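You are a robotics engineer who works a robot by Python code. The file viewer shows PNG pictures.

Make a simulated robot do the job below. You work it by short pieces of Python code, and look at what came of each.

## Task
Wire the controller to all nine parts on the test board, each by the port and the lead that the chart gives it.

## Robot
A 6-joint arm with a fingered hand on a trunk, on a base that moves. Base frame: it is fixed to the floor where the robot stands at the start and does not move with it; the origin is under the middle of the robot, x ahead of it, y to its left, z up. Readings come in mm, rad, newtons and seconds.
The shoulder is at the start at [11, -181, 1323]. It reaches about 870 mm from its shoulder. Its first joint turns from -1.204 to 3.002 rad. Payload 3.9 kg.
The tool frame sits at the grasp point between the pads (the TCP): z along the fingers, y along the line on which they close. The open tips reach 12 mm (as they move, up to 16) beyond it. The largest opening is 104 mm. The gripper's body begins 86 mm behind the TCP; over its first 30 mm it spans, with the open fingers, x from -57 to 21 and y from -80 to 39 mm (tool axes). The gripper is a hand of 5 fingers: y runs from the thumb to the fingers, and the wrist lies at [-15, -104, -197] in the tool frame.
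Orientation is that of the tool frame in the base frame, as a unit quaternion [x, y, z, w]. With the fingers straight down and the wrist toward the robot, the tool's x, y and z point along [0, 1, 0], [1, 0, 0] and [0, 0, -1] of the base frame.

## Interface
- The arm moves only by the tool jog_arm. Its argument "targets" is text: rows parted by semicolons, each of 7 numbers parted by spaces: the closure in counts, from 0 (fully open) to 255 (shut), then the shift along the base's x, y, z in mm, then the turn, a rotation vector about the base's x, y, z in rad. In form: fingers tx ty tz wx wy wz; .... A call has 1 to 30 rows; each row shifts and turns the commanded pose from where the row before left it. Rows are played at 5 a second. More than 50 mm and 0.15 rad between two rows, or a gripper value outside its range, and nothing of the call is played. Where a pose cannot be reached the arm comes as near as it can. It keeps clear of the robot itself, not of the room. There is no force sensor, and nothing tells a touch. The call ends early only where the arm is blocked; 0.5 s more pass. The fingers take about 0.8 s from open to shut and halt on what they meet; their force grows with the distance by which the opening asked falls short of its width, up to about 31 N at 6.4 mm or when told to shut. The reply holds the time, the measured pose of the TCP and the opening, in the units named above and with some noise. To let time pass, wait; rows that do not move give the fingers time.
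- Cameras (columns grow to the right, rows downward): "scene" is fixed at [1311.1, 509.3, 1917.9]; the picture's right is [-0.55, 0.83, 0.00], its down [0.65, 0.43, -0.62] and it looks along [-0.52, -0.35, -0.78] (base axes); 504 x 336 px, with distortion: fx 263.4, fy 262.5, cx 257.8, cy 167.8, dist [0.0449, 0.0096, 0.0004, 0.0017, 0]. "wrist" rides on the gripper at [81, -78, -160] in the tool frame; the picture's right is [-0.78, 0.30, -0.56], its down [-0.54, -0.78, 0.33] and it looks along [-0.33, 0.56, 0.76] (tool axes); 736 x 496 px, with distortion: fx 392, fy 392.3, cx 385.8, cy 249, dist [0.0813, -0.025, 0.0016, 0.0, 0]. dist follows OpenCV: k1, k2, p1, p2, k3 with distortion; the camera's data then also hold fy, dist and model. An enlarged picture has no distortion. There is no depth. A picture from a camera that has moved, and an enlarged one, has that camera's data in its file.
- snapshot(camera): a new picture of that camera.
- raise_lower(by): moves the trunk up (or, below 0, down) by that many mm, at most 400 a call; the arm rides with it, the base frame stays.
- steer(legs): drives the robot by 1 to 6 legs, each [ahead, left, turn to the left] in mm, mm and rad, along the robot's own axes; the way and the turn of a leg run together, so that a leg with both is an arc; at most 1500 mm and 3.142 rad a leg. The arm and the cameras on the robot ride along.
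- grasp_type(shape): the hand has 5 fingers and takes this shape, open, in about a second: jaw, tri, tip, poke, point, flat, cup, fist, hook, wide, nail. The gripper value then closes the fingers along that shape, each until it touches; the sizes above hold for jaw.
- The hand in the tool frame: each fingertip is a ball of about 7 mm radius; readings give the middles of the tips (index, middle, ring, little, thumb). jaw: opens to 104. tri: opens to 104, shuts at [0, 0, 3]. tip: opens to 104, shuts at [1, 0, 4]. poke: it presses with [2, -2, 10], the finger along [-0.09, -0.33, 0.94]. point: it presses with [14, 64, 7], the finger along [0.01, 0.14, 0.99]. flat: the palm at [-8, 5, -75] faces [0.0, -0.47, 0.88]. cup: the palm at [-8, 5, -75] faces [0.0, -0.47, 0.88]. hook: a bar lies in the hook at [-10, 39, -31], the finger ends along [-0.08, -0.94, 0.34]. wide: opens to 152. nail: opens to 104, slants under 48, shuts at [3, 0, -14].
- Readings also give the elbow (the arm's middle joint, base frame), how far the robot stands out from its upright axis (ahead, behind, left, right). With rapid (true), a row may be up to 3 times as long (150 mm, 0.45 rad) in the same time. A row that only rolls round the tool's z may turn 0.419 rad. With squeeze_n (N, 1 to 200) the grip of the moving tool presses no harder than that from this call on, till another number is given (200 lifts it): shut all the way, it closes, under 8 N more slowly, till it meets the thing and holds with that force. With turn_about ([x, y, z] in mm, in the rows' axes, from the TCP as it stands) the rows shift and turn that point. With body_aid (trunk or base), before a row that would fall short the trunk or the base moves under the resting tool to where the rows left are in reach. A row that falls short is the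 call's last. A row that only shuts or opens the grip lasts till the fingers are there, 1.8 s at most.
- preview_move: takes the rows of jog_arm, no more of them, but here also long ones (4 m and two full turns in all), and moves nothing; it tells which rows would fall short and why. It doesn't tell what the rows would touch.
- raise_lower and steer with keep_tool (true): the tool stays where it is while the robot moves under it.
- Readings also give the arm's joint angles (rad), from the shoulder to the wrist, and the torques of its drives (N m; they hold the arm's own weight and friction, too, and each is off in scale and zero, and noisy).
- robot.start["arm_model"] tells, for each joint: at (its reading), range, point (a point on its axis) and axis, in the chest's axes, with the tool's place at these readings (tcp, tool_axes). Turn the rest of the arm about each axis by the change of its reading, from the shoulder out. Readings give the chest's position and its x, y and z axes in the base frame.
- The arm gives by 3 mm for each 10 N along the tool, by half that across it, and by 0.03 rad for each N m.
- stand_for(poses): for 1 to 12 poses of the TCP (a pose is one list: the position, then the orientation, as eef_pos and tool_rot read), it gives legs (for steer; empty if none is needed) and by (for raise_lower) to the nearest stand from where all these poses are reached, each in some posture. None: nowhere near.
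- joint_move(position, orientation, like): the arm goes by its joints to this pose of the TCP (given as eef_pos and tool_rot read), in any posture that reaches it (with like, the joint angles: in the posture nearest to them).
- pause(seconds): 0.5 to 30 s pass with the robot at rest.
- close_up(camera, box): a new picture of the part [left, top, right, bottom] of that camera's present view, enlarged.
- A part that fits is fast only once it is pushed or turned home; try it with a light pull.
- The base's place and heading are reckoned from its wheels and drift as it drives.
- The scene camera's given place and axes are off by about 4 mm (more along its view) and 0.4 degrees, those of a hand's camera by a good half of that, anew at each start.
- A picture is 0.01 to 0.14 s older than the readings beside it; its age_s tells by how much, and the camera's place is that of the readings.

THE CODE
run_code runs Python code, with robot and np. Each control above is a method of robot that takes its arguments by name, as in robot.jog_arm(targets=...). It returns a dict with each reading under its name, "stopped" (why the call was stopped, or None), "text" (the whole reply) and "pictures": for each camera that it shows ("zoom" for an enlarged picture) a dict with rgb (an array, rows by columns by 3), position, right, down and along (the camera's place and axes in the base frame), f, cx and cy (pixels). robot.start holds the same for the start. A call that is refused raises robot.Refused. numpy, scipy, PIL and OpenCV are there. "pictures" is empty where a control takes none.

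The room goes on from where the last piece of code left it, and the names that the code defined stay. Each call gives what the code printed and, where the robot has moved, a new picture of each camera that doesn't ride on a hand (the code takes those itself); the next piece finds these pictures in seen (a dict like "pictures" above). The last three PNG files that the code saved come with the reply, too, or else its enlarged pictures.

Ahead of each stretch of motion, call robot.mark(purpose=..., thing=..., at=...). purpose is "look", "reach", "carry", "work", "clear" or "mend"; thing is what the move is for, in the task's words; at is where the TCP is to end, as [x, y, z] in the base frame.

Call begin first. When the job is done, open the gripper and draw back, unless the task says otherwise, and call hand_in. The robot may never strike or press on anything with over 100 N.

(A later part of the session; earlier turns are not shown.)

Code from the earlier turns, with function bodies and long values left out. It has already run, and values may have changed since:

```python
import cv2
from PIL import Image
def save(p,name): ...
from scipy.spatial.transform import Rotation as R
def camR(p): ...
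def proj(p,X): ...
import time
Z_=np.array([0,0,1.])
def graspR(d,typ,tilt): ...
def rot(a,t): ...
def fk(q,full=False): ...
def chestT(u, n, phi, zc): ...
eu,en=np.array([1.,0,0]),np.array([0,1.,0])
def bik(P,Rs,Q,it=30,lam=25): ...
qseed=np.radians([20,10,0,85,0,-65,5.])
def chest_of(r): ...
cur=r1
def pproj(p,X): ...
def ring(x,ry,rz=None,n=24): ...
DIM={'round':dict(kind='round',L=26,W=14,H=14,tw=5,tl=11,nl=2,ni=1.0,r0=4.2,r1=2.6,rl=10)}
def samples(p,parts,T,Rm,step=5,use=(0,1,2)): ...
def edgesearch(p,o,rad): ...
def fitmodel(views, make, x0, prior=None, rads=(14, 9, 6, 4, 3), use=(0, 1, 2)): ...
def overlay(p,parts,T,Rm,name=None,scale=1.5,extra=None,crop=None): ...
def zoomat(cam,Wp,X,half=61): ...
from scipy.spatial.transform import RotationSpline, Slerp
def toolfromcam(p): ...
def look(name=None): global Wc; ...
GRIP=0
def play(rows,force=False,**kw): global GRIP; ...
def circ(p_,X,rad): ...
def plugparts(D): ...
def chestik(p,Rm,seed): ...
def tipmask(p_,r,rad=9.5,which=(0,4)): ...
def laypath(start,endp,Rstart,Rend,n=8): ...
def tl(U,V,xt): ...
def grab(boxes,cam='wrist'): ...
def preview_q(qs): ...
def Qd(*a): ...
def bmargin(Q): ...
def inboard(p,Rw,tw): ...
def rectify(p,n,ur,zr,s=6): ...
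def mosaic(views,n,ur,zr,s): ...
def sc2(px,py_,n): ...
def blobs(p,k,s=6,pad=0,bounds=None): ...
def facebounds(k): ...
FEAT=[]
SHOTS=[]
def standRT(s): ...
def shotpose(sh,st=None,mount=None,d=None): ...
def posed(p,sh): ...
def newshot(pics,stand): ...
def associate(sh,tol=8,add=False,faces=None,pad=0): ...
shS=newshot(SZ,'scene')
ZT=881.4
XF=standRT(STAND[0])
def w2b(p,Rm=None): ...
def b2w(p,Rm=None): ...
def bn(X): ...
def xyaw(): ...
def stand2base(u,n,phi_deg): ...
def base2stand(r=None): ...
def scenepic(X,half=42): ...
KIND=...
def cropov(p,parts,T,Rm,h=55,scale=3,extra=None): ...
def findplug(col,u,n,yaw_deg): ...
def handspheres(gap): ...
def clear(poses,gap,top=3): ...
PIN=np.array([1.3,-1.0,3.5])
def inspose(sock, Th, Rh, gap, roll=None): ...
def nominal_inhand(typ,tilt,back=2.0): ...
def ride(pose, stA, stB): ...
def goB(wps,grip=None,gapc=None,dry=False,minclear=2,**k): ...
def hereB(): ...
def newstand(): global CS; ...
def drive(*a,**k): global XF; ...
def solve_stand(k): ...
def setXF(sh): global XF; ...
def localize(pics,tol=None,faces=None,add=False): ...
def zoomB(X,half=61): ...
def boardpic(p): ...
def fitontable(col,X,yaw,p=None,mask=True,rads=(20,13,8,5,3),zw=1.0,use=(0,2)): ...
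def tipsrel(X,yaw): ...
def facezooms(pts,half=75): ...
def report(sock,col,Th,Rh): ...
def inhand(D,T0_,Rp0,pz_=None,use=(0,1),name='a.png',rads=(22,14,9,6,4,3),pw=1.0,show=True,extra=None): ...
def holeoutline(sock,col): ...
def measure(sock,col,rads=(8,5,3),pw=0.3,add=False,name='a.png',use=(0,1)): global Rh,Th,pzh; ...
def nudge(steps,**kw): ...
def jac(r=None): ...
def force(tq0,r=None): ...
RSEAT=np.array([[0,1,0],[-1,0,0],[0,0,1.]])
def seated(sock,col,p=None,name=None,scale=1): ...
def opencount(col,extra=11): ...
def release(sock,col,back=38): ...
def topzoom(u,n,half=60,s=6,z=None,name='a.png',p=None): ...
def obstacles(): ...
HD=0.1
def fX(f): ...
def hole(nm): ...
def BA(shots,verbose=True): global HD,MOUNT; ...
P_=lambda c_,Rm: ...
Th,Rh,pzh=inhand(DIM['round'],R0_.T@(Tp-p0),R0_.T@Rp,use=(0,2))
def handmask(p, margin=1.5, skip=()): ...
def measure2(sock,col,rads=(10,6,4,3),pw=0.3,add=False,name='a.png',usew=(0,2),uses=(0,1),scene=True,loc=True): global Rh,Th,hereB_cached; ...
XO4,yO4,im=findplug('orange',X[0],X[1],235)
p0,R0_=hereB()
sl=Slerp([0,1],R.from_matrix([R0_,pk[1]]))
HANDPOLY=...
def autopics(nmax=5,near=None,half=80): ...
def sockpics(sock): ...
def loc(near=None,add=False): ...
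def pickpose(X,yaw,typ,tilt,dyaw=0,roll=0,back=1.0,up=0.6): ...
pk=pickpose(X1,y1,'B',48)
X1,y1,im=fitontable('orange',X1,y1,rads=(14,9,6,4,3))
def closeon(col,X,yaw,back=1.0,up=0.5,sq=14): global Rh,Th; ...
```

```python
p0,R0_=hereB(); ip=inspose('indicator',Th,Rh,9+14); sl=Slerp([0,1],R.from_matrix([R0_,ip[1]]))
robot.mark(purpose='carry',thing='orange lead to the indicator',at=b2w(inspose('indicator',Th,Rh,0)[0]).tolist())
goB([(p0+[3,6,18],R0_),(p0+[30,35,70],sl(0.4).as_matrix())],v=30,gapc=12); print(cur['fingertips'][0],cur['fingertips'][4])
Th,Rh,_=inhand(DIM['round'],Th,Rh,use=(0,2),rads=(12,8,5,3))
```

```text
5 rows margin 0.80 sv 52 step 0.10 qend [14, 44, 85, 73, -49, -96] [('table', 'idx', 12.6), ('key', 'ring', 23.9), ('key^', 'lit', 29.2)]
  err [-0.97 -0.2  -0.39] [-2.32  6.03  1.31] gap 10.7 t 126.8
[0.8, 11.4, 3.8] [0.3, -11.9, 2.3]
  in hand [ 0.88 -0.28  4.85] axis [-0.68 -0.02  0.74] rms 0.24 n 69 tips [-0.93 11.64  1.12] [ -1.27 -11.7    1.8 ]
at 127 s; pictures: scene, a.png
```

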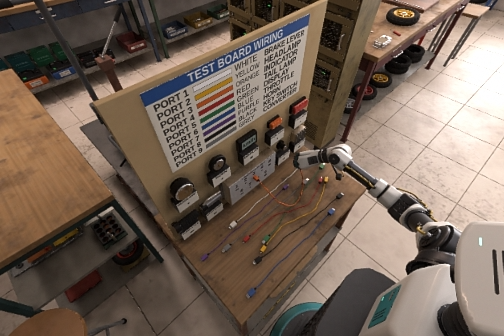

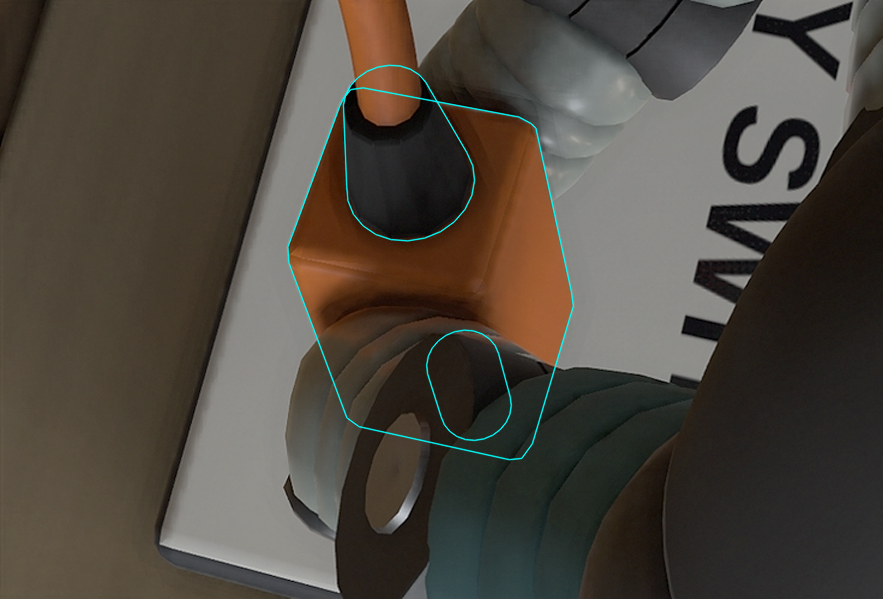

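```python
goB([(ip[0]+[-10,22,-40],sl(0.9).as_matrix()),ip],v=34,gapc=12); print(cur['fingertips'][0],cur['fingertips'][4])
measure2('indicator','orange',rads=(14,9,6,4,3),add=True); save(Wc,'b.png')
```

```text
8 rows margin 0.67 sv 61 step 0.10 qend [35, 44, 90, 79, -76, -94] [('indicator', 'th', 30.1), ('indicator^', 'lit', 36.6), ('ctrl', 'idx', 45.7)]
  err [ 4.6   0.21 -0.23] [ 1.66 -3.4  -0.52] gap 10.7 t 129.2
[0.8, 11.4, 3.8] [0.3, -11.9, 2.3]
  loc n 54 med 0.41 max 2.3 shift [-0.14  1.23  0.79] d [-0.7   0.27  0.34] [-1.49  0.97 -1.79] ['brake', 'key', '2', '4', '7', '5', '9', '8', '1']
  in hand [0.01 0.62 6.6 ] axis [-0.69 -0.02  0.73] rms [(0.49, 70), (0.79, 16)] tips [-2.78 10.68  1.71] [ -3.08 -12.66   2.32]
  tip-hole (u,n,z) [ 2.82 12.85  1.18] angles about (u,n,z) deg [-1.53  0.36 -0.36]
at 130 s; pictures: scene, a.png, b.png
```

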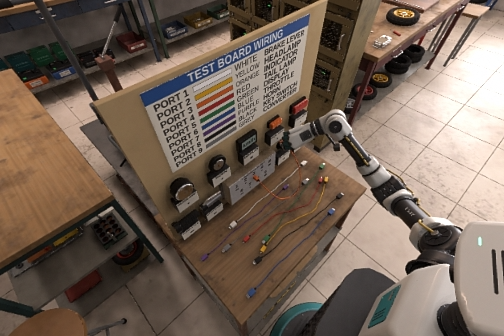

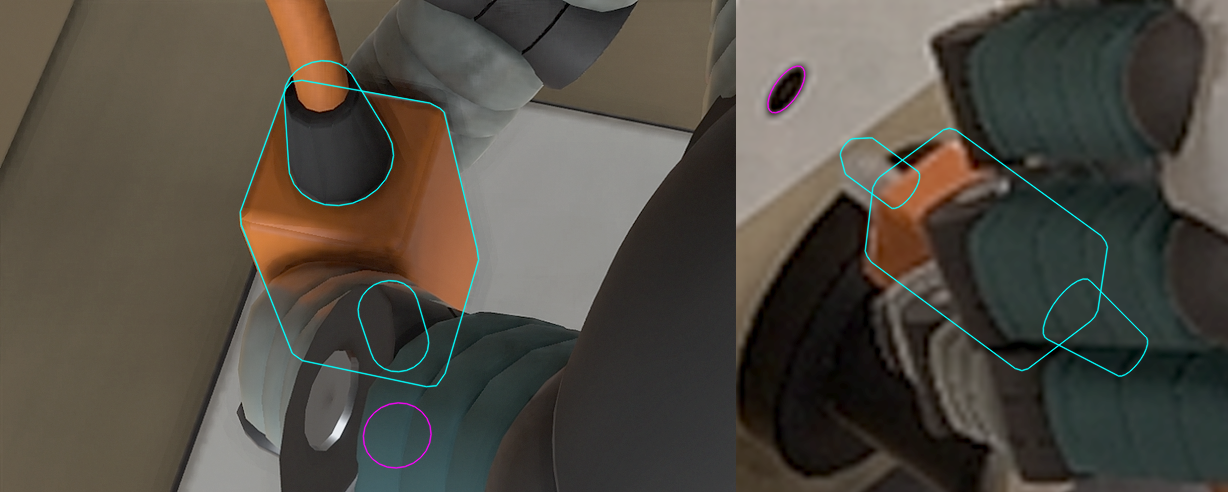

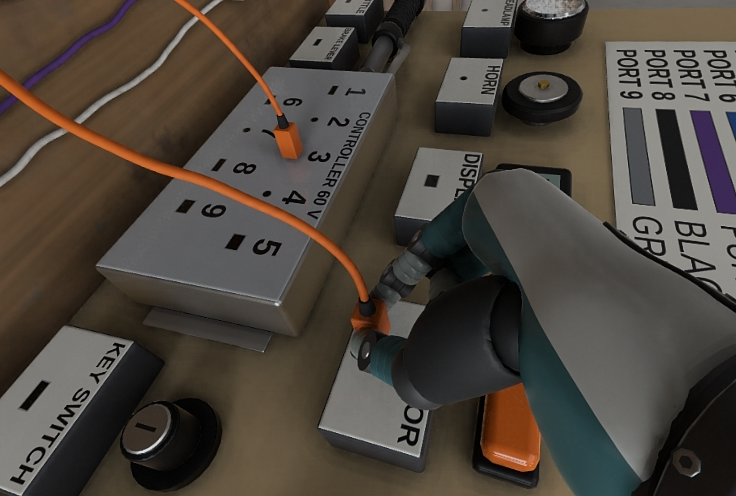

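```python
Th,Rh,_=inhand(DIM['round'],np.array([0.88,-0.28,4.85]),Rh,use=(0,2),rads=(8,5,3),show=False); report('indicator','orange',Th,Rh)
pt,Rt=hereB(); parts=plugparts(DIM['round'])
def sceneavg(X,n=4):
    ps=[scenepic(X) for k in range(n)]; p=dict(ps[0]); p['rgb']=np.mean([q['rgb'] for q in ps],0).round().astype(np.uint8); return p
ps=sceneavg(pt+Rt@Th); ho=[np.array([w2b(q) for q in holeoutline('indicator','orange')])+en*HD]
ft=np.array(cur['fingertips'])
Image.fromarray(np.hstack([cropov(ps,parts,pt+Rt@Th,Rt@Rh,h=36,scale=9,extra=ho+[circ(ps,pt+Rt@ft[0],7)]),cropov(ps,[],pt+Rt@Th,Rt@Rh,h=36,scale=9)])).save('a.png')
sh=SHOTS[-1]; print(sorted({FEAT[o[0]]['face'] for o in sh['obs']}))
```

```text
in hand [ 1.11 -0.6   4.24] axis [-0.68 -0.01  0.74] rms 0.34 n 67 tips [-0.24 11.97  0.92] [ -0.76 -11.37   1.54]
  tip-hole (u,n,z) [ 1.75 15.32  1.62] angles about (u,n,z) deg [-0.78  0.35  0.15]
['brake', 'ctrl', 'indicator', 'key', 'throttle']
at 130 s; pictures: a.png
```

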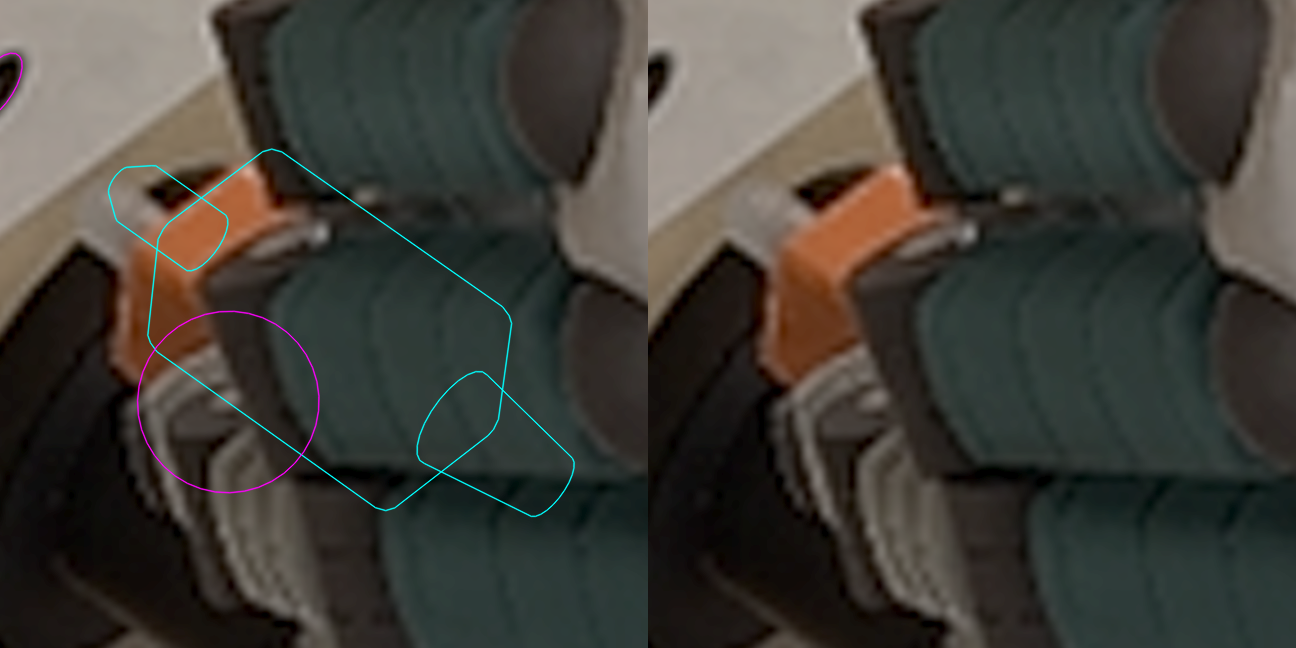

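```python
old=SHOTS[-1]; pc_old=shotpose(old)[0]; look(); print(Wc['position']-old['p'],Wc['age_s'])
SHOTS.pop(); sh=loc(hole('indicator')); print(shotpose(sh)[0]-pc_old)
Th,Rh,_=inhand(DIM['round'],Th,Rh,use=(0,2),rads=(8,5,3),show=False); report('indicator','orange',Th,Rh)
pt,Rt=hereB(); Wb=boardpic(Wc); pz_=boardpic(zoomB(hole('indicator')+[-10,0,0],90))
im=overlay(pz_,parts,pt+Rt@Th,Rt@Rh,scale=1,extra=[fX(f)+ring(0,0.6)[:,[1,0,2]] for f in FEAT if f['face']=='indicator']+[hole('indicator')+np.array([[40,0,-17],[-40,0,-17],[-40,0,35],[40,0,35]])])
Image.fromarray(np.hstack([im[:492],cropov(ps,parts,pt+Rt@Th,Rt@Rh,h=41,scale=6,extra=ho+[circ(ps,pt+Rt@ft[0],7)])[:492]])).save('a.png')
```

```text
[-1.5 -0.3 -0.3] 0.028
  loc n 55 med 0.18 max 1.6 shift [ 1.4   0.13 -0.  ] d [0.24 0.41 0.34] [0.97 1.25 0.43] ['brake', 'key', '2', '4', '7', '5', '9', '8', '1']
[-0.01 -0.44 -0.3 ]
  in hand [ 1.08 -0.56  4.31] axis [-0.68 -0.01  0.74] rms 0.35 n 69 tips [-0.31 11.94  0.94] [ -0.83 -11.4    1.56]
  tip-hole (u,n,z) [ 3.78 15.76  1.1 ] angles about (u,n,z) deg [-0.66  0.37  0.32]
at 130 s; pictures: a.png
```

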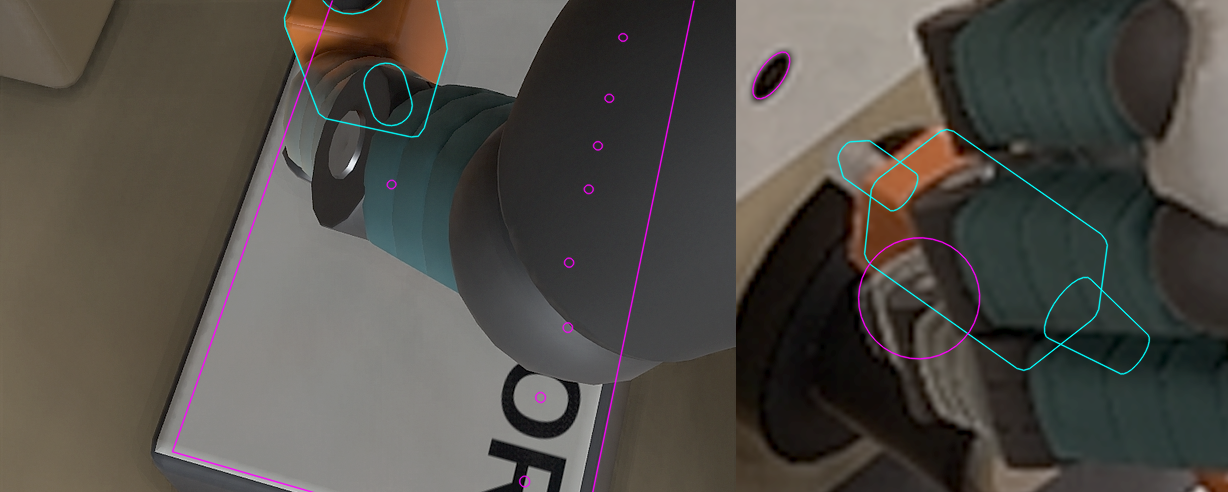

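```python
_look=look
def settle():
    global Wc
    a=_look()
    for k in range(5):
        time.sleep(0.25); b=_look()
        if np.allclose(a['position'],b['position']) and np.abs(a['rgb'][:150].astype(int)-b['rgb'][:150]).mean()<SETTLE: break
        a=b
    return Wc
a=_look(); b=_look(); SETTLE=np.abs(a['rgb'][:150].astype(int)-b['rgb'][:150]).mean()*1.6+0.3; print(SETTLE)
def samepose(p):
    if np.abs(p['position']-Wc['position']).max()>0.01: print('  (pose changed',p['position']-Wc['position'],')')
    for k in ('position','right','down','along'): p[k]=Wc[k]
    return p
def grab(boxes,cam='wrist'):
    out=[robot.close_up(camera=cam,box=[int(b_) for b_ in b])['pictures']['zoom'] for b in boxes]
    return [samepose(p) for p in out] if cam=='wrist' else out
_zoomat=zoomat
def zoomat(cam,Wp,X,half=61): return samepose(_zoomat(cam,Wp,X,half))
def here(): return toolfromcam(Wc)
_play=play
def play(*a,**k):
    r=_play(*a,**k); settle(); return r
_drive2=drive
def drive(*a,**k):
    r=_drive2(*a,**k); settle(); return r
def look(name=None):
    if name: save(Wc,name)
    return Wc
settle(); _scenepic=scenepic
measure2('indicator','orange',rads=(10,7,5,3));
```

```text
1.6741690821256041
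  loc n 53 med 0.17 max 1.5 shift [ 0.02  0.02 -0.01] d [0.18 0.32 0.33] [0.87 1.29 0.37] ['brake', 'key', '2', '4', '7', '5', '9', '8', '1']
  in hand [0.36 0.17 5.81] axis [-0.69 -0.02  0.73] rms [(0.43, 69), (0.46, 15)] tips [-1.99 11.15  1.46] [ -2.26 -12.19   2.02]
  tip-hole (u,n,z) [ 4.34 14.19  0.9 ] angles about (u,n,z) deg [-1.31  0.5  -0.25]
at 130 s; pictures: a.png
```

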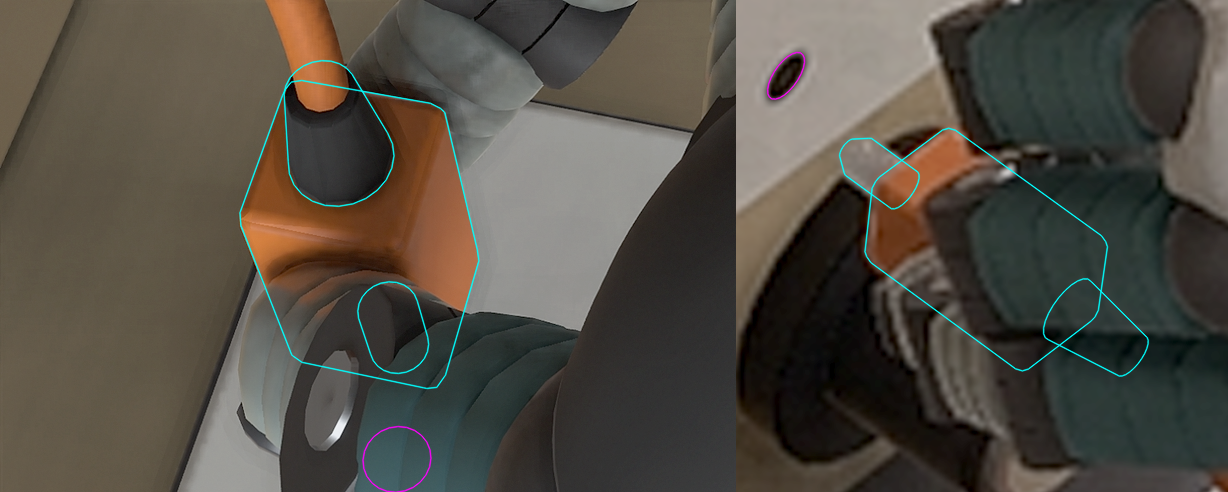

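```python
goB([inspose('indicator',Th,Rh,9+2.5)],v=8,gapc=12)
e,a=measure2('indicator','orange',rads=(7,5,3))
```

```text
4 rows margin 0.63 sv 74 step 0.03 qend [38, 42, 85, 78, -79, -96] [('indicator', 'th', 19.6), ('indicator^', 'lit', 24.6), ('ctrl', 'idx', 57.8)]
  err [-0.68  0.94  0.62] [4.08 3.77 0.54] gap 10.7 t 131.4
  loc n 56 med 0.24 max 3.2 shift [-1.1  -1.   -0.49] d [-0.71 -0.51 -0.14] [-0.57 -0.14  0.36] ['display', 'brake', 'key', '2', '4', '7', '5', '9', '8', '1']
  in hand [ 0.58 -0.1   5.31] axis [-0.69 -0.02  0.72] rms [(0.34, 72), (0.5, 13)] tips [-1.46 11.44  1.29] [ -1.77 -11.91   1.86]
  tip-hole (u,n,z) [-1.91  2.91  0.69] angles about (u,n,z) deg [-0.1   0.11  0.14]
at 132 s; pictures: scene, a.png
```

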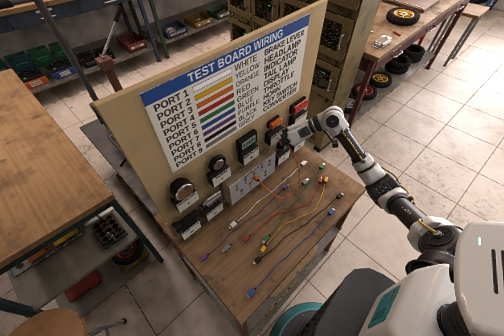

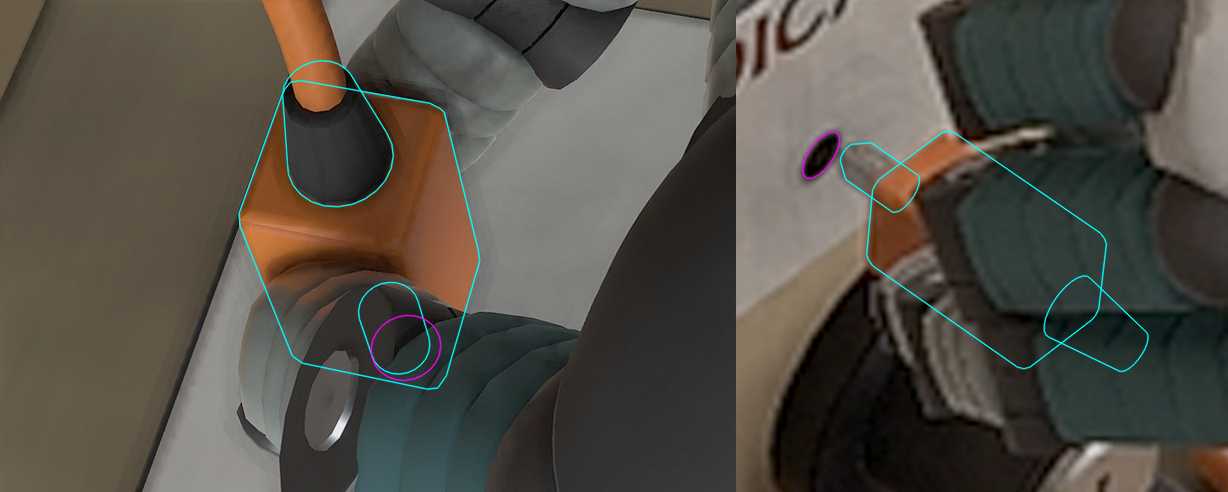

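```python
nudge([(-e[0],-(e[1]-1.2),-e[2])])
e,a=measure2('indicator','orange',rads=(5,3))
```

```text
loc n 55 med 0.24 max 4.4 shift [ 0.09  0.11 -0.52] d [-0.51 -0.33 -0.67] [0.32 0.58 0.31] ['display', 'brake', 'key', '2', '4', '7', '5', '9', '8', '1']
  in hand [ 0.53 -0.08  5.36] axis [-0.69 -0.02  0.73] rms [(0.36, 69), (0.51, 13)] tips [-1.53 11.41  1.29] [ -1.85 -11.94   1.83]
  tip-hole (u,n,z) [ 0.07  0.94 -0.17] angles about (u,n,z) deg [0.06 0.19 0.17]
at 134 s; pictures: scene, a.png
```

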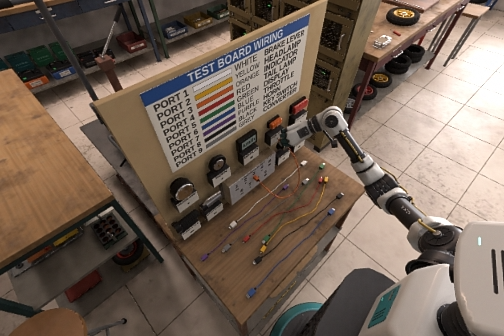

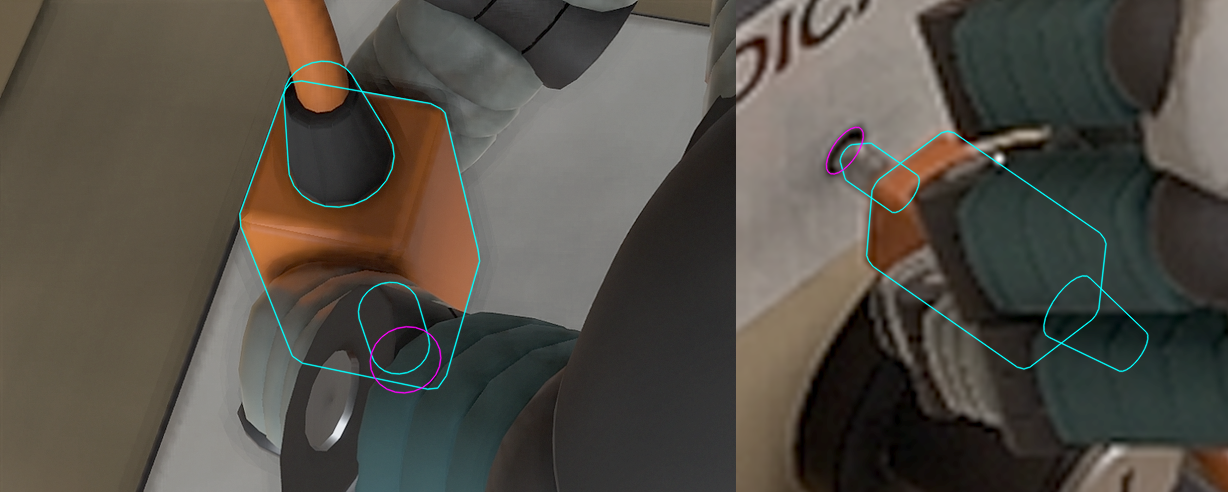

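```python
robot.mark(purpose='work',thing='orange lead into the indicator',at=b2w(inspose('indicator',Th,Rh,0)[0]).tolist())
tq0=np.array(cur['joint torques'])
nudge([(0,-2.5,0.1),(0,-3,-0.4),(0,-3,-0.5),(0,-3,-0.5)]); print(force(tq0)[0])
Th=Th-Rh[:,0]*0.8
e,a=measure2('indicator','orange',rads=(9,6,4,3),uses=(0,))
```

```text
[ 0.62 -8.84 -0.43]
  loc n 54 med 0.23 max 10.1 shift [ 0.12 -0.02 -0.4 ] d [-0.34 -0.3  -1.08] [-1.27  1.01  0.11] ['display', 'brake', 'key', '2', '4', '7', '5', '9', '8', '1']
  in hand [ 1.81 -0.08  4.51] axis [-0.72 -0.05  0.69] rms [(0.36, 75), (0.39, 7)] tips [-0.37 11.48  1.2 ] [ -0.71 -11.77   1.26]
  tip-hole (u,n,z) [-0.24 -4.1   0.14] angles about (u,n,z) deg [-2.64 -2.05 -1.79]
at 135 s; pictures: scene, a.png
```

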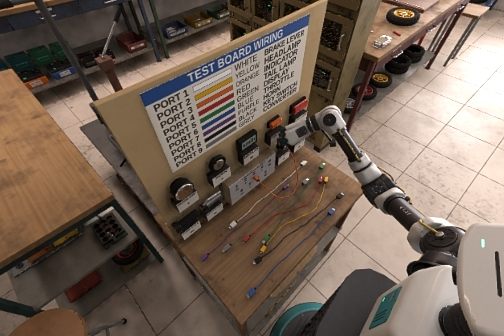

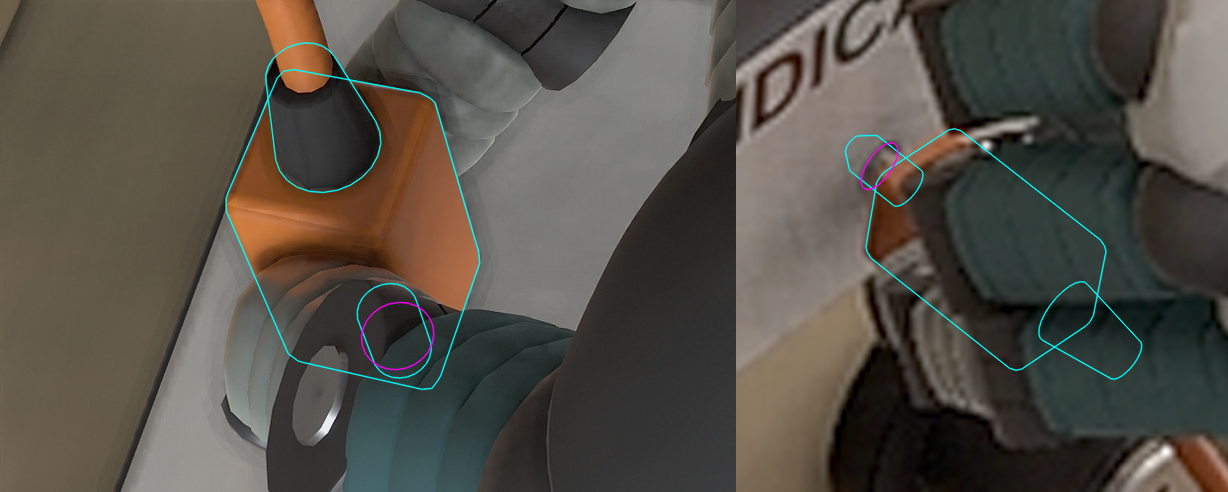

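```python
nudge([(-0.5,-2,0.6),(-0.2,-3,0),(0,-3,0)]); print(force(tq0)[0])
e,a=measure2('indicator','orange',rads=(9,6,4,3),uses=(0,),scene=False)
```

```text
[  0.   -12.99  -1.11]
  loc n 50 med 0.25 max 1.7 shift [-0.16  0.84  0.72] d [-0.44  0.47 -0.36] [-0.26  0.4  -0.48] ['display', 'brake', '2', '4', '7', '5', '9', '8', '1']
  in hand [ 2.69 -0.78  3.14] axis [-0.69 -0.02  0.73] rms [(0.28, 80)] tips [ 0.51 10.69  0.84] [  0.25 -12.92   1.49]
  tip-hole (u,n,z) [-0.61 -7.67  0.32] angles about (u,n,z) deg [ 0.26 -1.86  0.31]
at 136 s; pictures: scene, a.png
```

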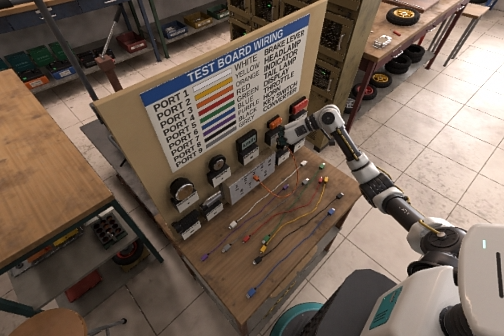

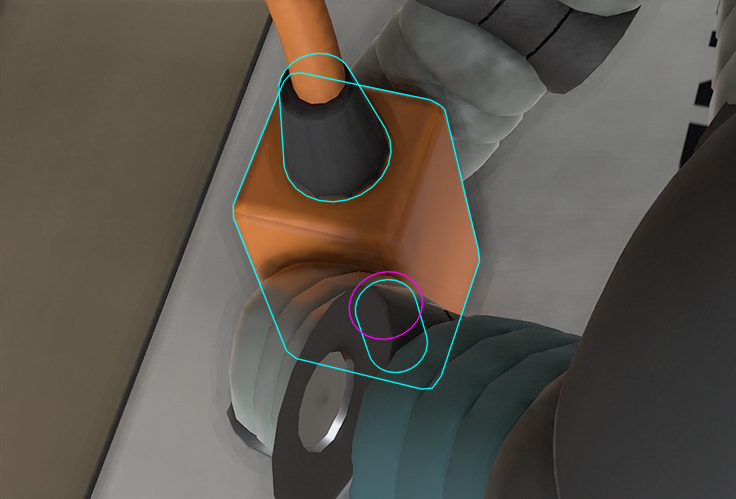

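```python
def depthcheck(sock,col,name='a.png'):
    # plug held on the socket's axis: only depth and lean are free
    global Th,Rh
    loc(hole(sock)); D=DIM[KIND[col]]; parts=plugparts(D); pt,Rt=hereB(); ft=np.array(cur['fingertips']); h=hole(sock)
    p=zoomB(pt+Rt@Th); sgn=np.sign((ft[0]-Th)@Rh[:,1]); ci=Th+Rh@np.array([(ft[0]-Th)@Rh[:,0],sgn*D['W']/2,D['H']/2-1]); a_,b_=toolfromcam(p)
    p['mask']=tipmask(p,cur,which=(4,))+[pproj(p,circ(p,a_+b_@ci,5.0))]; p=boardpic(p)
    def mk(x,iv):
        Rp=R.from_rotvec(x[3:6]).as_matrix()@RSEAT; return parts,h+[x[0],0,x[2]]-Rp[:,0]*(13+x[1]),Rp
    g0=np.clip((pt+Rt@Th-h)[1]-13,0,D['tl']); a0=R.from_matrix(Rt@Rh@RSEAT.T).as_rotvec(); best=None
    for g in {round(g0,1),round(max(0,g0-2),1),round(g0+2,1),round(g0+4,1)}:
        x,e,n=fitmodel([p],mk,np.r_[0,g,0,a0],lambda x:np.r_[x[0]*8,x[2]*8,x[3:6]*8],use=(0,2),rads=(10,6,4,3))
        sc=edgesearch(p,samples(p,*mk(x,0),use=(0,2)),1.5)[1].mean()-0.3*e-np.abs(x[3:]).max()
        if best is None or sc>best[0]: best=(sc,x,e)
    _,x,e=best; _,T,Rp=mk(x,0); Th,Rh=Rt.T@(T-pt),Rt.T@Rp; overlay(p,*mk(x,0),name=name,scale=1)
    print('  gap to face %.2f off'%x[1],x[[0,2]],'lean deg',np.degrees(x[3:]),'rms %.2f'%e,'tips',(ft[0]-Th)@Rh,(ft[4]-Th)@Rh); return x[1],x[3:]
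g1,_=depthcheck('indicator','orange')
nudge([(0,-2,0),(0,0,0)]); print(force(tq0)[0]); g2,_=depthcheck('indicator','orange')
```

```text
loc n 50 med 0.27 max 1.7 shift [0.01 0.   0.02] d [-0.38  0.42 -0.33] [-0.15  0.42 -0.47] ['display', 'brake', '2', '4', '7', '5', '9', '8', '1']
  gap to face 0.26 off [-0.1   0.05] lean deg [-0.04 -1.97  0.18] rms 0.36 tips [-0.57 10.13  1.21] [ -0.79 -13.48   1.91]
[ -0.76 -16.54  -0.31]
  loc n 50 med 0.24 max 1.6 shift [ 0.09 -0.4  -0.18] d [-0.26  0.02 -0.51] [ 0.2   2.89 -0.08] ['display', 'brake', '2', '4', '7', '5', '9', '8', '1']
  gap to face 0.25 off [-0.06  0.04] lean deg [ 0.04 -1.96  0.3 ] rms 0.33 tips [-0.09  9.91  1.37] [ -1.21 -12.21   1.76]
at 136 s; pictures: scene, a.png
```

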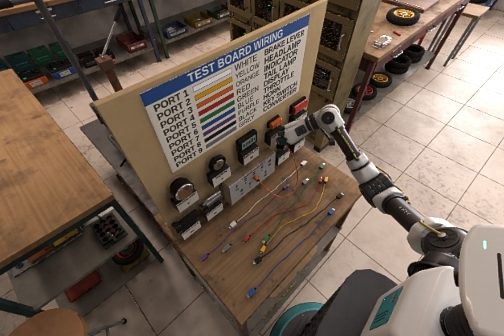

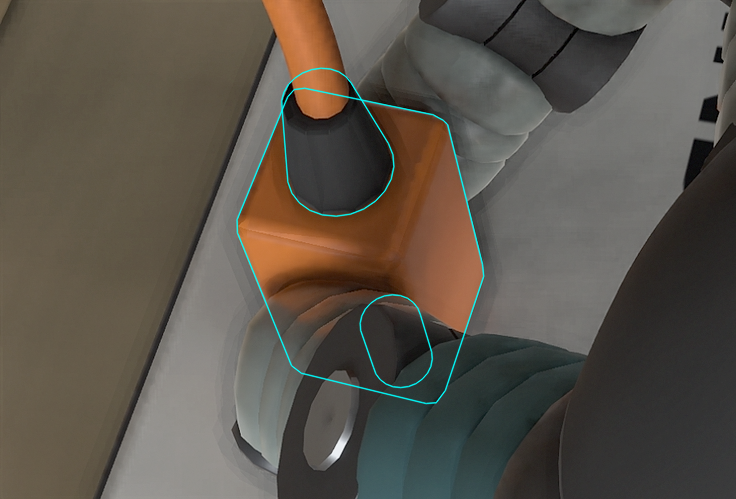

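```python
nudge([(0.3,4.5,0.3),(0.3,4.5,0.3)])
p0,R0_=release('indicator','orange')
goB([(p0+[-3,16,16],R0_),(p0+[-25,55,35],R0_)],v=25,minclear=-8)
loc(hole('indicator')); im1=seated('indicator','orange'); im2=seated('indicator','orange',p=scenepic(hole('indicator')+en*13),scale=1.48)
from scipy.optimize import minimize
def rod(a,da,b,db,Lg=70,L=432,N=20,init=None):
    l=L/N; s=np.linspace(0,1,N+1)[:,None]
    if init is None:
        k=L*1.1; X=(2*s**3-3*s**2+1)*a+(s**3-2*s**2+s)*da*k+(-2*s**3+3*s**2)*b+(s**3-s**2)*(-db)*k-np.sin(np.pi*s)*Z_*20; X[:,2]=np.maximum(X[:,2],ZT+2)
    else: X=init.copy()
    def E(x):
        P=np.vstack([a-da*l,a,x.reshape(-1,3),b,b-db*l]); d=np.diff(P,axis=0); ln=np.linalg.norm(d,axis=1); c2=P[2:]-2*P[1:-1]+P[:-2]; w=np.ones(len(c2)); w[[0,-1]]=2
        pen=np.minimum(P[:,2]-ZT-2,0); pen[[0,1,-1,-2]]=0; kb=Lg**3/l**3
        e=0.5*kb*(w*(c2**2).sum(1)).sum()+l*P[:,2].sum()+200*((ln-l)**2).sum()+20*(pen**2).sum()
        g=np.zeros_like(P); t=kb*w[:,None]*c2; g[2:]+=t; g[1:-1]-=2*t; g[:-2]+=t; g[:,2]+=l+40*pen; t=400*((ln-l)/ln)[:,None]*d; g[1:]+=t; g[:-1]-=t
        return e,g[2:-2].ravel()
    x=minimize(E,X[1:-1].ravel(),jac=True,method='L-BFGS-B',options=dict(maxiter=4000,maxfun=8000,ftol=1e-13)).x
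    return np.vstack([a,x.reshape(-1,3),b])
def cordof(s1,s2,**k): return rod(hole(s1)+en*36,en,hole(s2)+en*36,en,**k)
ps=posed(robot.close_up(camera='scene',box=[215,125,350,215])['pictures']['zoom'],shS); im=cv2.resize(ps['rgb'],None,fx=1.46,fy=1.46,interpolation=cv2.INTER_CUBIC); imw=Wc['rgb'].copy()
for Lg,col in ((60,(255,0,0)),(80,(0,255,0)),(100,(0,128,255))):
    C_=cordof('3','indicator',Lg=Lg); print(Lg,C_[C_[:,2].argmin()],C_[:,1].max())
    cv2.polylines(im,[(pproj(ps,C_)*1.46).astype(np.int32)],False,col,1,cv2.LINE_AA)
    Wb=boardpic(Wc); ok=((C_-Wb['position'])@camR(Wb).T); ok=(ok[:,2]>30)&(np.abs(ok[:,0]/ok[:,2])<1.1)&(np.abs(ok[:,1]/ok[:,2])<0.8)
    for q in proj(Wb,C_[ok]): cv2.circle(imw,(int(q[0]),int(q[1])),2,col,-1)
Image.fromarray(np.hstack([im1[:484],im2[:484]])).save('a.png'); Image.fromarray(np.hstack([im[:484],imw[:484]])).save('b.png')
```

```text
5 rows margin 0.60 sv 60 step 0.08 qend [32, 54, 94, 89, -75, -90] [('plugindicator', 'idx', 3.6), ('relindicator', 'idx', 7.1), ('indicator', 'th', 7.8)]
  err [-0.69  0.27  1.21] [-0.67 -0.64  0.74] gap 25.6 t 140.0
  loc n 57 med 0.21 max 11.7 shift [-0.49  0.54 -0.32] d [-0.56  0.47 -0.69] [-0.49 -0.34 -1.52] ['display', 'brake', 'key', '2', '4', '7', '8', '5', '1']
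  seated? indicator orange offset [-0.16  0.11  0.11] deg [-0.11 -1.83  0.04] rms 0.22 n 128
  seated? indicator orange offset [ 0.12  0.18 -0.04] deg [ 0.08 -0.07  0.07] rms 0.38 n 15
60 [650.68 361.48 904.96] 362.285200368213
80 [647.93 396.03 928.81] 397.85352124577685
100 [652.25 423.19 957.79] 431.8964242518453
at 140 s; pictures: scene, a.png, b.png
```

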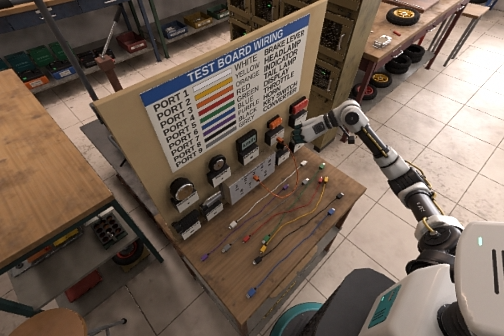

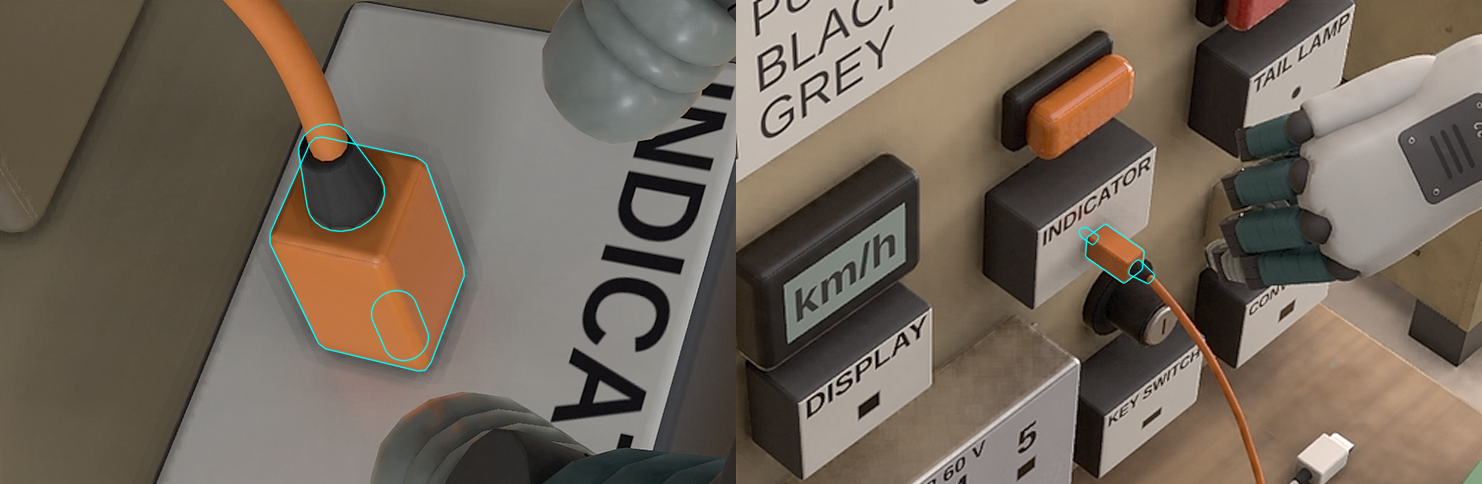

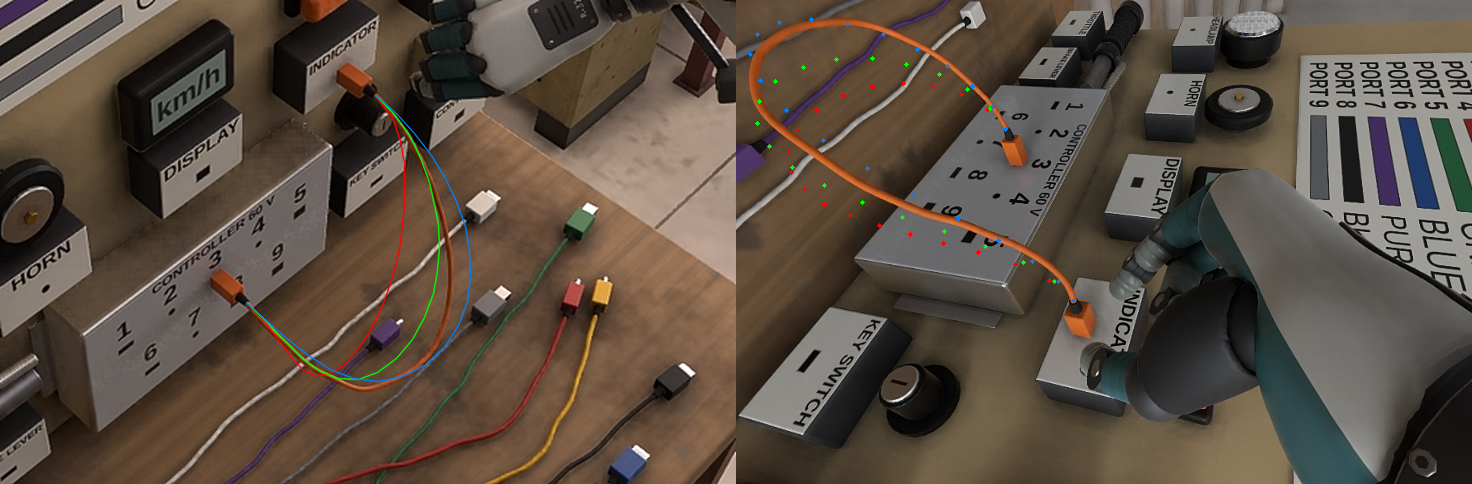

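```python
CORDS={'orange':cordof('3','indicator',Lg=96)}
_clear=clear
def cordclear(poses,gap):
    nm,P,r_=handspheres(gap); out=[]
    for k,C_ in CORDS.items():
        C2=np.vstack([C_,(C_[1:]+C_[:-1])/2]); best=(1e9,)
        for p,Rm in poses:
            d=np.linalg.norm((P@Rm.T+p)[:,None]-C2[None],axis=2)-r_[:,None]-2; i,j=np.unravel_index(d.argmin(),d.shape)
            if d[i,j]<best[0]: best=(round(float(d[i,j])),nm[i],C2[j].round().astype(int).tolist())
        if best[0]<8: out.append((k,*best))
    return out
def clear(poses,gap,top=2): return _clear(poses,gap,top)+cordclear(poses,gap)
def beststand(poses,us,phis=(-4,0,4,8,12),n=936,zs=(None,),top=3):
    sts=[(u,n,np.radians(ph),z or cur['chest position'][2]) for u in us for ph in phis for z in zs]; cs=[chestT(*s_) for s_ in sts]; c=np.array([x[0] for x in cs]); Cm=np.array([x[1] for x in cs])
    Q=np.tile(qseed,(len(sts),1)); M=np.full(len(sts),9.); SV=np.full(len(sts),999.); dense=[poses[0]]
    for a,b in zip(poses[:-1],poses[1:]): dense+=laypath(a[0],b[0],a[1],b[1],3)[1:]
    for k,(p,Rm) in enumerate(dense):
        Q,ok,sv=bik(np.einsum('nji,nj->ni',Cm,p-c),Cm.transpose(0,2,1)@Rm,Q,30 if k==0 else 12); M=np.minimum(M,np.where(ok,bmargin(Q),-1)); SV=np.minimum(SV,sv)
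    sc=np.minimum(M*300,SV); return [(int(sts[i][0]),round(np.degrees(sts[i][2])),int(sts[i][3]),round(float(M[i]),2),int(SV[i])) for i in np.argsort(-sc)[:top]]
XW,yW,_=findplug('white',895,331,1); pk=pickpose(XW,yW,'A',40); ip=inspose('brake',*nominal_inhand('A',39,1),0)
print(clear([pk],30),clear([ip],30)); print(beststand([pk,(pk[0]+[10,20,50],rot(Z_,-0.7)@pk[1]),ip],range(1100,1330,30)))
Image.new('RGB',(8,8)).save('a.png')
```

```text
white [894.44 331.45] yaw 1.1 rms 0.10
[('table', 'idx', 11.4), ('ctrl', 'mid', 13.2)] [('brake', 'idx', 6.0), ('brake^', 'idx', 21.3)]
[(1160, 12, 1323, 0.25, 58), (1130, 12, 1323, 0.19, 62), (1160, 8, 1323, 0.18, 59)]
at 140 s; pictures: a.png
```

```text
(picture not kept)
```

```python
def shift(u,n,phi,hov,via=(),grip=None,v=38,w=0.135):
    stB=(u,n,np.radians(phi),cur['chest position'][2]); pre=ride(hov,base2stand(),stB); print('pre',pre[0])
    goB(list(via)+[pre],grip,v=v,w=w); drive(u,n,phi)
robot.mark(purpose='reach',thing='white lead',at=b2w(pk[0]).tolist())
hov=(np.array([880,480,1090.]),pk[1]); stB=(1160,938,np.radians(10),1322); pre=ride(hov,base2stand(),stB); print(pre[0])
p0,R0_=hereB(); sl=Slerp([0,1],R.from_matrix([R0_,pre[1]]))
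goB([((p0+pre[0])/2+[-20,20,40],sl(0.5).as_matrix()),pre],opencount('white',8),dry=True,w=0.135)
```

```text
[ 572.56  495.47 1091.1 ]
18 rows margin -1.00 sv 0 step 0.76 qend [-21, 105, 109, 143, -18, 2] [('relindicator', 'idx', 42.4), ('plugindicator', 'idx', 48.6)]
would fall short: row 7, 8, 9, 10, 11, 12, 13, 14, 15, 16 (row 7: the arm can't take that pose from this posture; short by 4.0 mm and 0.035 rad; the last pose is in reach with the trunk moved by -350.0 mm; with body_aid the robot looks for a place from which the rows are in reach)
at 140 s; pictures: scene
```

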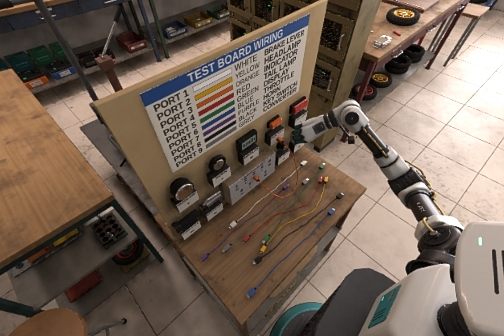

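```python
def q2pose(q):
    c,Cm=chest_of(cur); p,Rm=fk(q); return w2b(Cm@p+c,Cm@Rm)
def pose2q(pose,seed=None):
    c,Cm=chest_of(cur); p,Rm=b2w(*pose); return chestik(Cm.T@(p-c),Cm.T@Rm,qseed if seed is None else seed)
def jpath(target,start=None,n=4,bump=(0,0,0)):
    a=start or hereB(); qa=pose2q(a,np.array(cur['joint angles']))[0]; qb=pose2q(target)[0]; out=[]
    for s in np.arange(1,n)/n:
        p,Rm=q2pose(qa+(qb-qa)*s); out.append((a[0]+(target[0]-a[0])*s+np.array(bump)*np.sin(np.pi*s),Rm))
    return out+[target]
def ridecheck(u,n,phi):
    stA=np.array(base2stand()); stB=np.array((u,n,np.radians(phi),stA[3])); h=hereB()
    P=[ride(h,stA+(stB-stA)*s,stA) for s in np.linspace(0,1,25)]; print('ride to',P[-1][0],clear(P,30))
ridecheck(1160,945,9)
```

```text
ride to [ 848.51  328.59 1165.19] [('relindicator', 'th', 38.7), ('plugindicator', 'th', 44.5)]
at 140 s; pictures: none, as the robot has not moved
```

```python
drive(1160,940,9); loc(); print(base2stand())
pk=pickpose(XW,yW,'A',40); hov=(pk[0]+[-6,4,24],pk[1])
wps=jpath((pk[0]+[-10,35,75],pk[1]),bump=(10,55,15))+[hov]
goB(wps,opencount('white',8),dry=True,w=0.135)
```

```text
stand [1165.12  945.72    0.16 1323.3 ] hand [ 848.01  326.35 1165.36]
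  loc n 34 med 0.24 max 1.9 shift [ 0.16 -1.18  0.2 ] d [ 0.    0.   -0.42] [-2.16 -0.89 -0.03] ['headlamp', 'throttle', 'brake', '2', '1', '6']
(np.float64(1167.1772368903555), np.float64(945.0055249482016), np.float64(0.1549148281388233), 1323.3)
19 rows margin 0.65 sv 43 step 0.16 qend [25, 35, 68, 71, -60, 1] [('ctrl', 'mid', 17.2), ('table', 'idx', 35.4)]
every row is in reach
at 142 s; pictures: scene, 633_zoom.png, 634_zoom.png, 635_zoom.png
```

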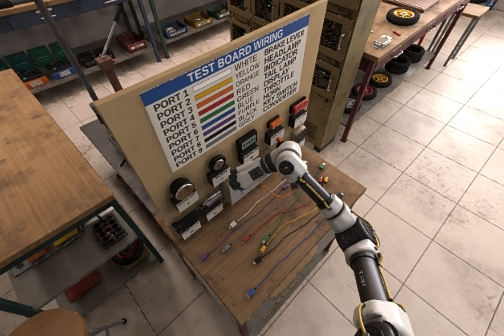

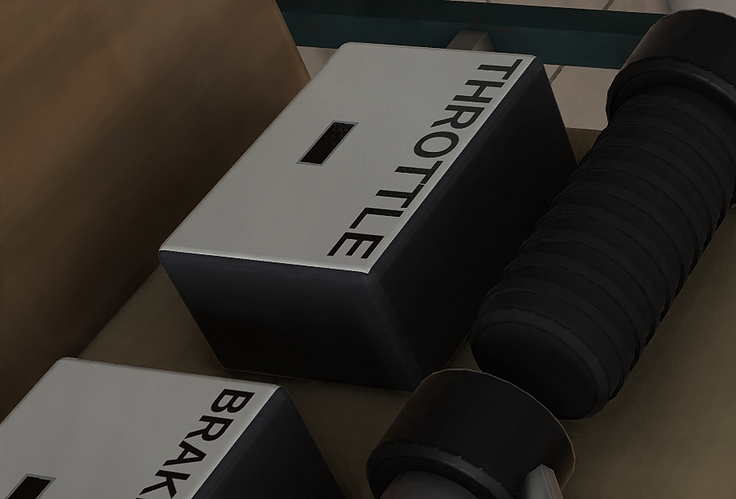

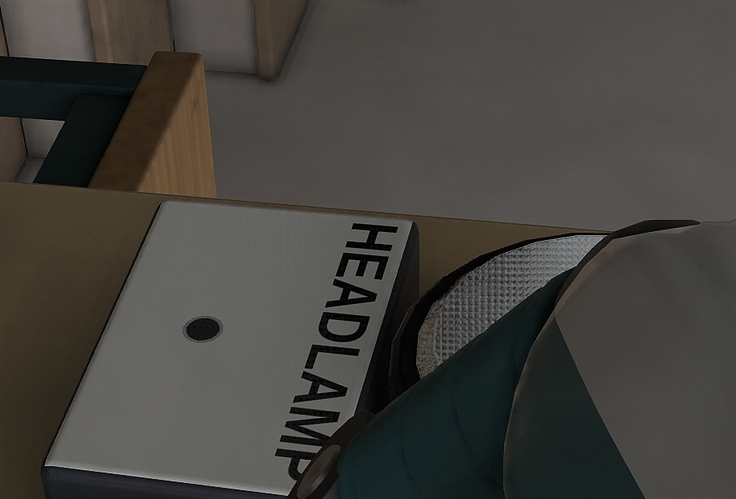

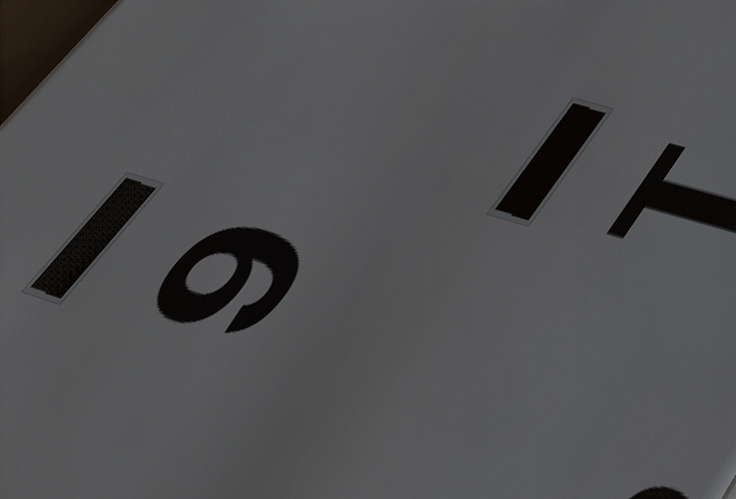

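```python
def descend(col,X,yaw,typ,tilt,dyaw=0,roll=0,side=0,up=0.6,back=1.0):
    loc(X); X1,y1,im0=fitontable(col,X,yaw,rads=(22,14,9,6,4,3),zw=2)
    assert np.linalg.norm(X1-X)<5 and abs(y1-yaw)<0.1,'fit far from the prediction'
    pk=pickpose(X1+rot(Z_,y1)[:,1]*side,y1,typ,tilt,dyaw,roll,back=back,up=up+0.3)
    goB([(pk[0]+[0,0,9],pk[1]),pk],v=14)
    X1,y1,im=fitontable(col,X1,y1,rads=(16,10,6,4,3),zw=0.5); tipsrel(X1,y1); Image.fromarray(np.hstack([im0[:490],im[:490]])).save('a.png'); return X1,y1
goB(wps,opencount('white',8),w=0.135); print(cur['fingertips'][0],cur['fingertips'][4])
X1,y1=descend('white',XW,yW,'A',40,side=-1.5)
```

```text
19 rows margin 0.65 sv 43 step 0.16 qend [25, 35, 68, 71, -60, 1] [('ctrl', 'mid', 17.2), ('table', 'idx', 35.4)]
  err [-1.07 -0.55 -0.62] [ 2.67 -4.19 -4.26] gap 26.7 t 146.7
[0.2, 20.7, 3.4] [0.1, -20.9, 2.7]
  loc n 22 med 0.34 max 1.3 shift [ 0.53  1.88 -0.66] d [ 0.48 -0.08  1.03] [0.05 0.59 0.29] ['throttle', 'brake', '6', '1']
  plug [894.34 331.43 888.22] yaw 1.1 rms 0.29 n 140
4 rows margin 0.79 sv 54 step 0.04 qend [27, 32, 61, 71, -59, -4] [('table', 'idx', 11.5), ('ctrl', 'mid', 11.7)]
  err [ 1.51 -1.71  1.46] [-0.68  4.91  5.43] gap 26.5 t 148.6
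  plug [895.92 330.36 889.29] yaw 1.1 rms 0.20 n 158
  tips in plug frame [ -1.91 -23.82   0.66] [-1.94 17.58  1.68]
at 149 s; pictures: scene, a.png
```

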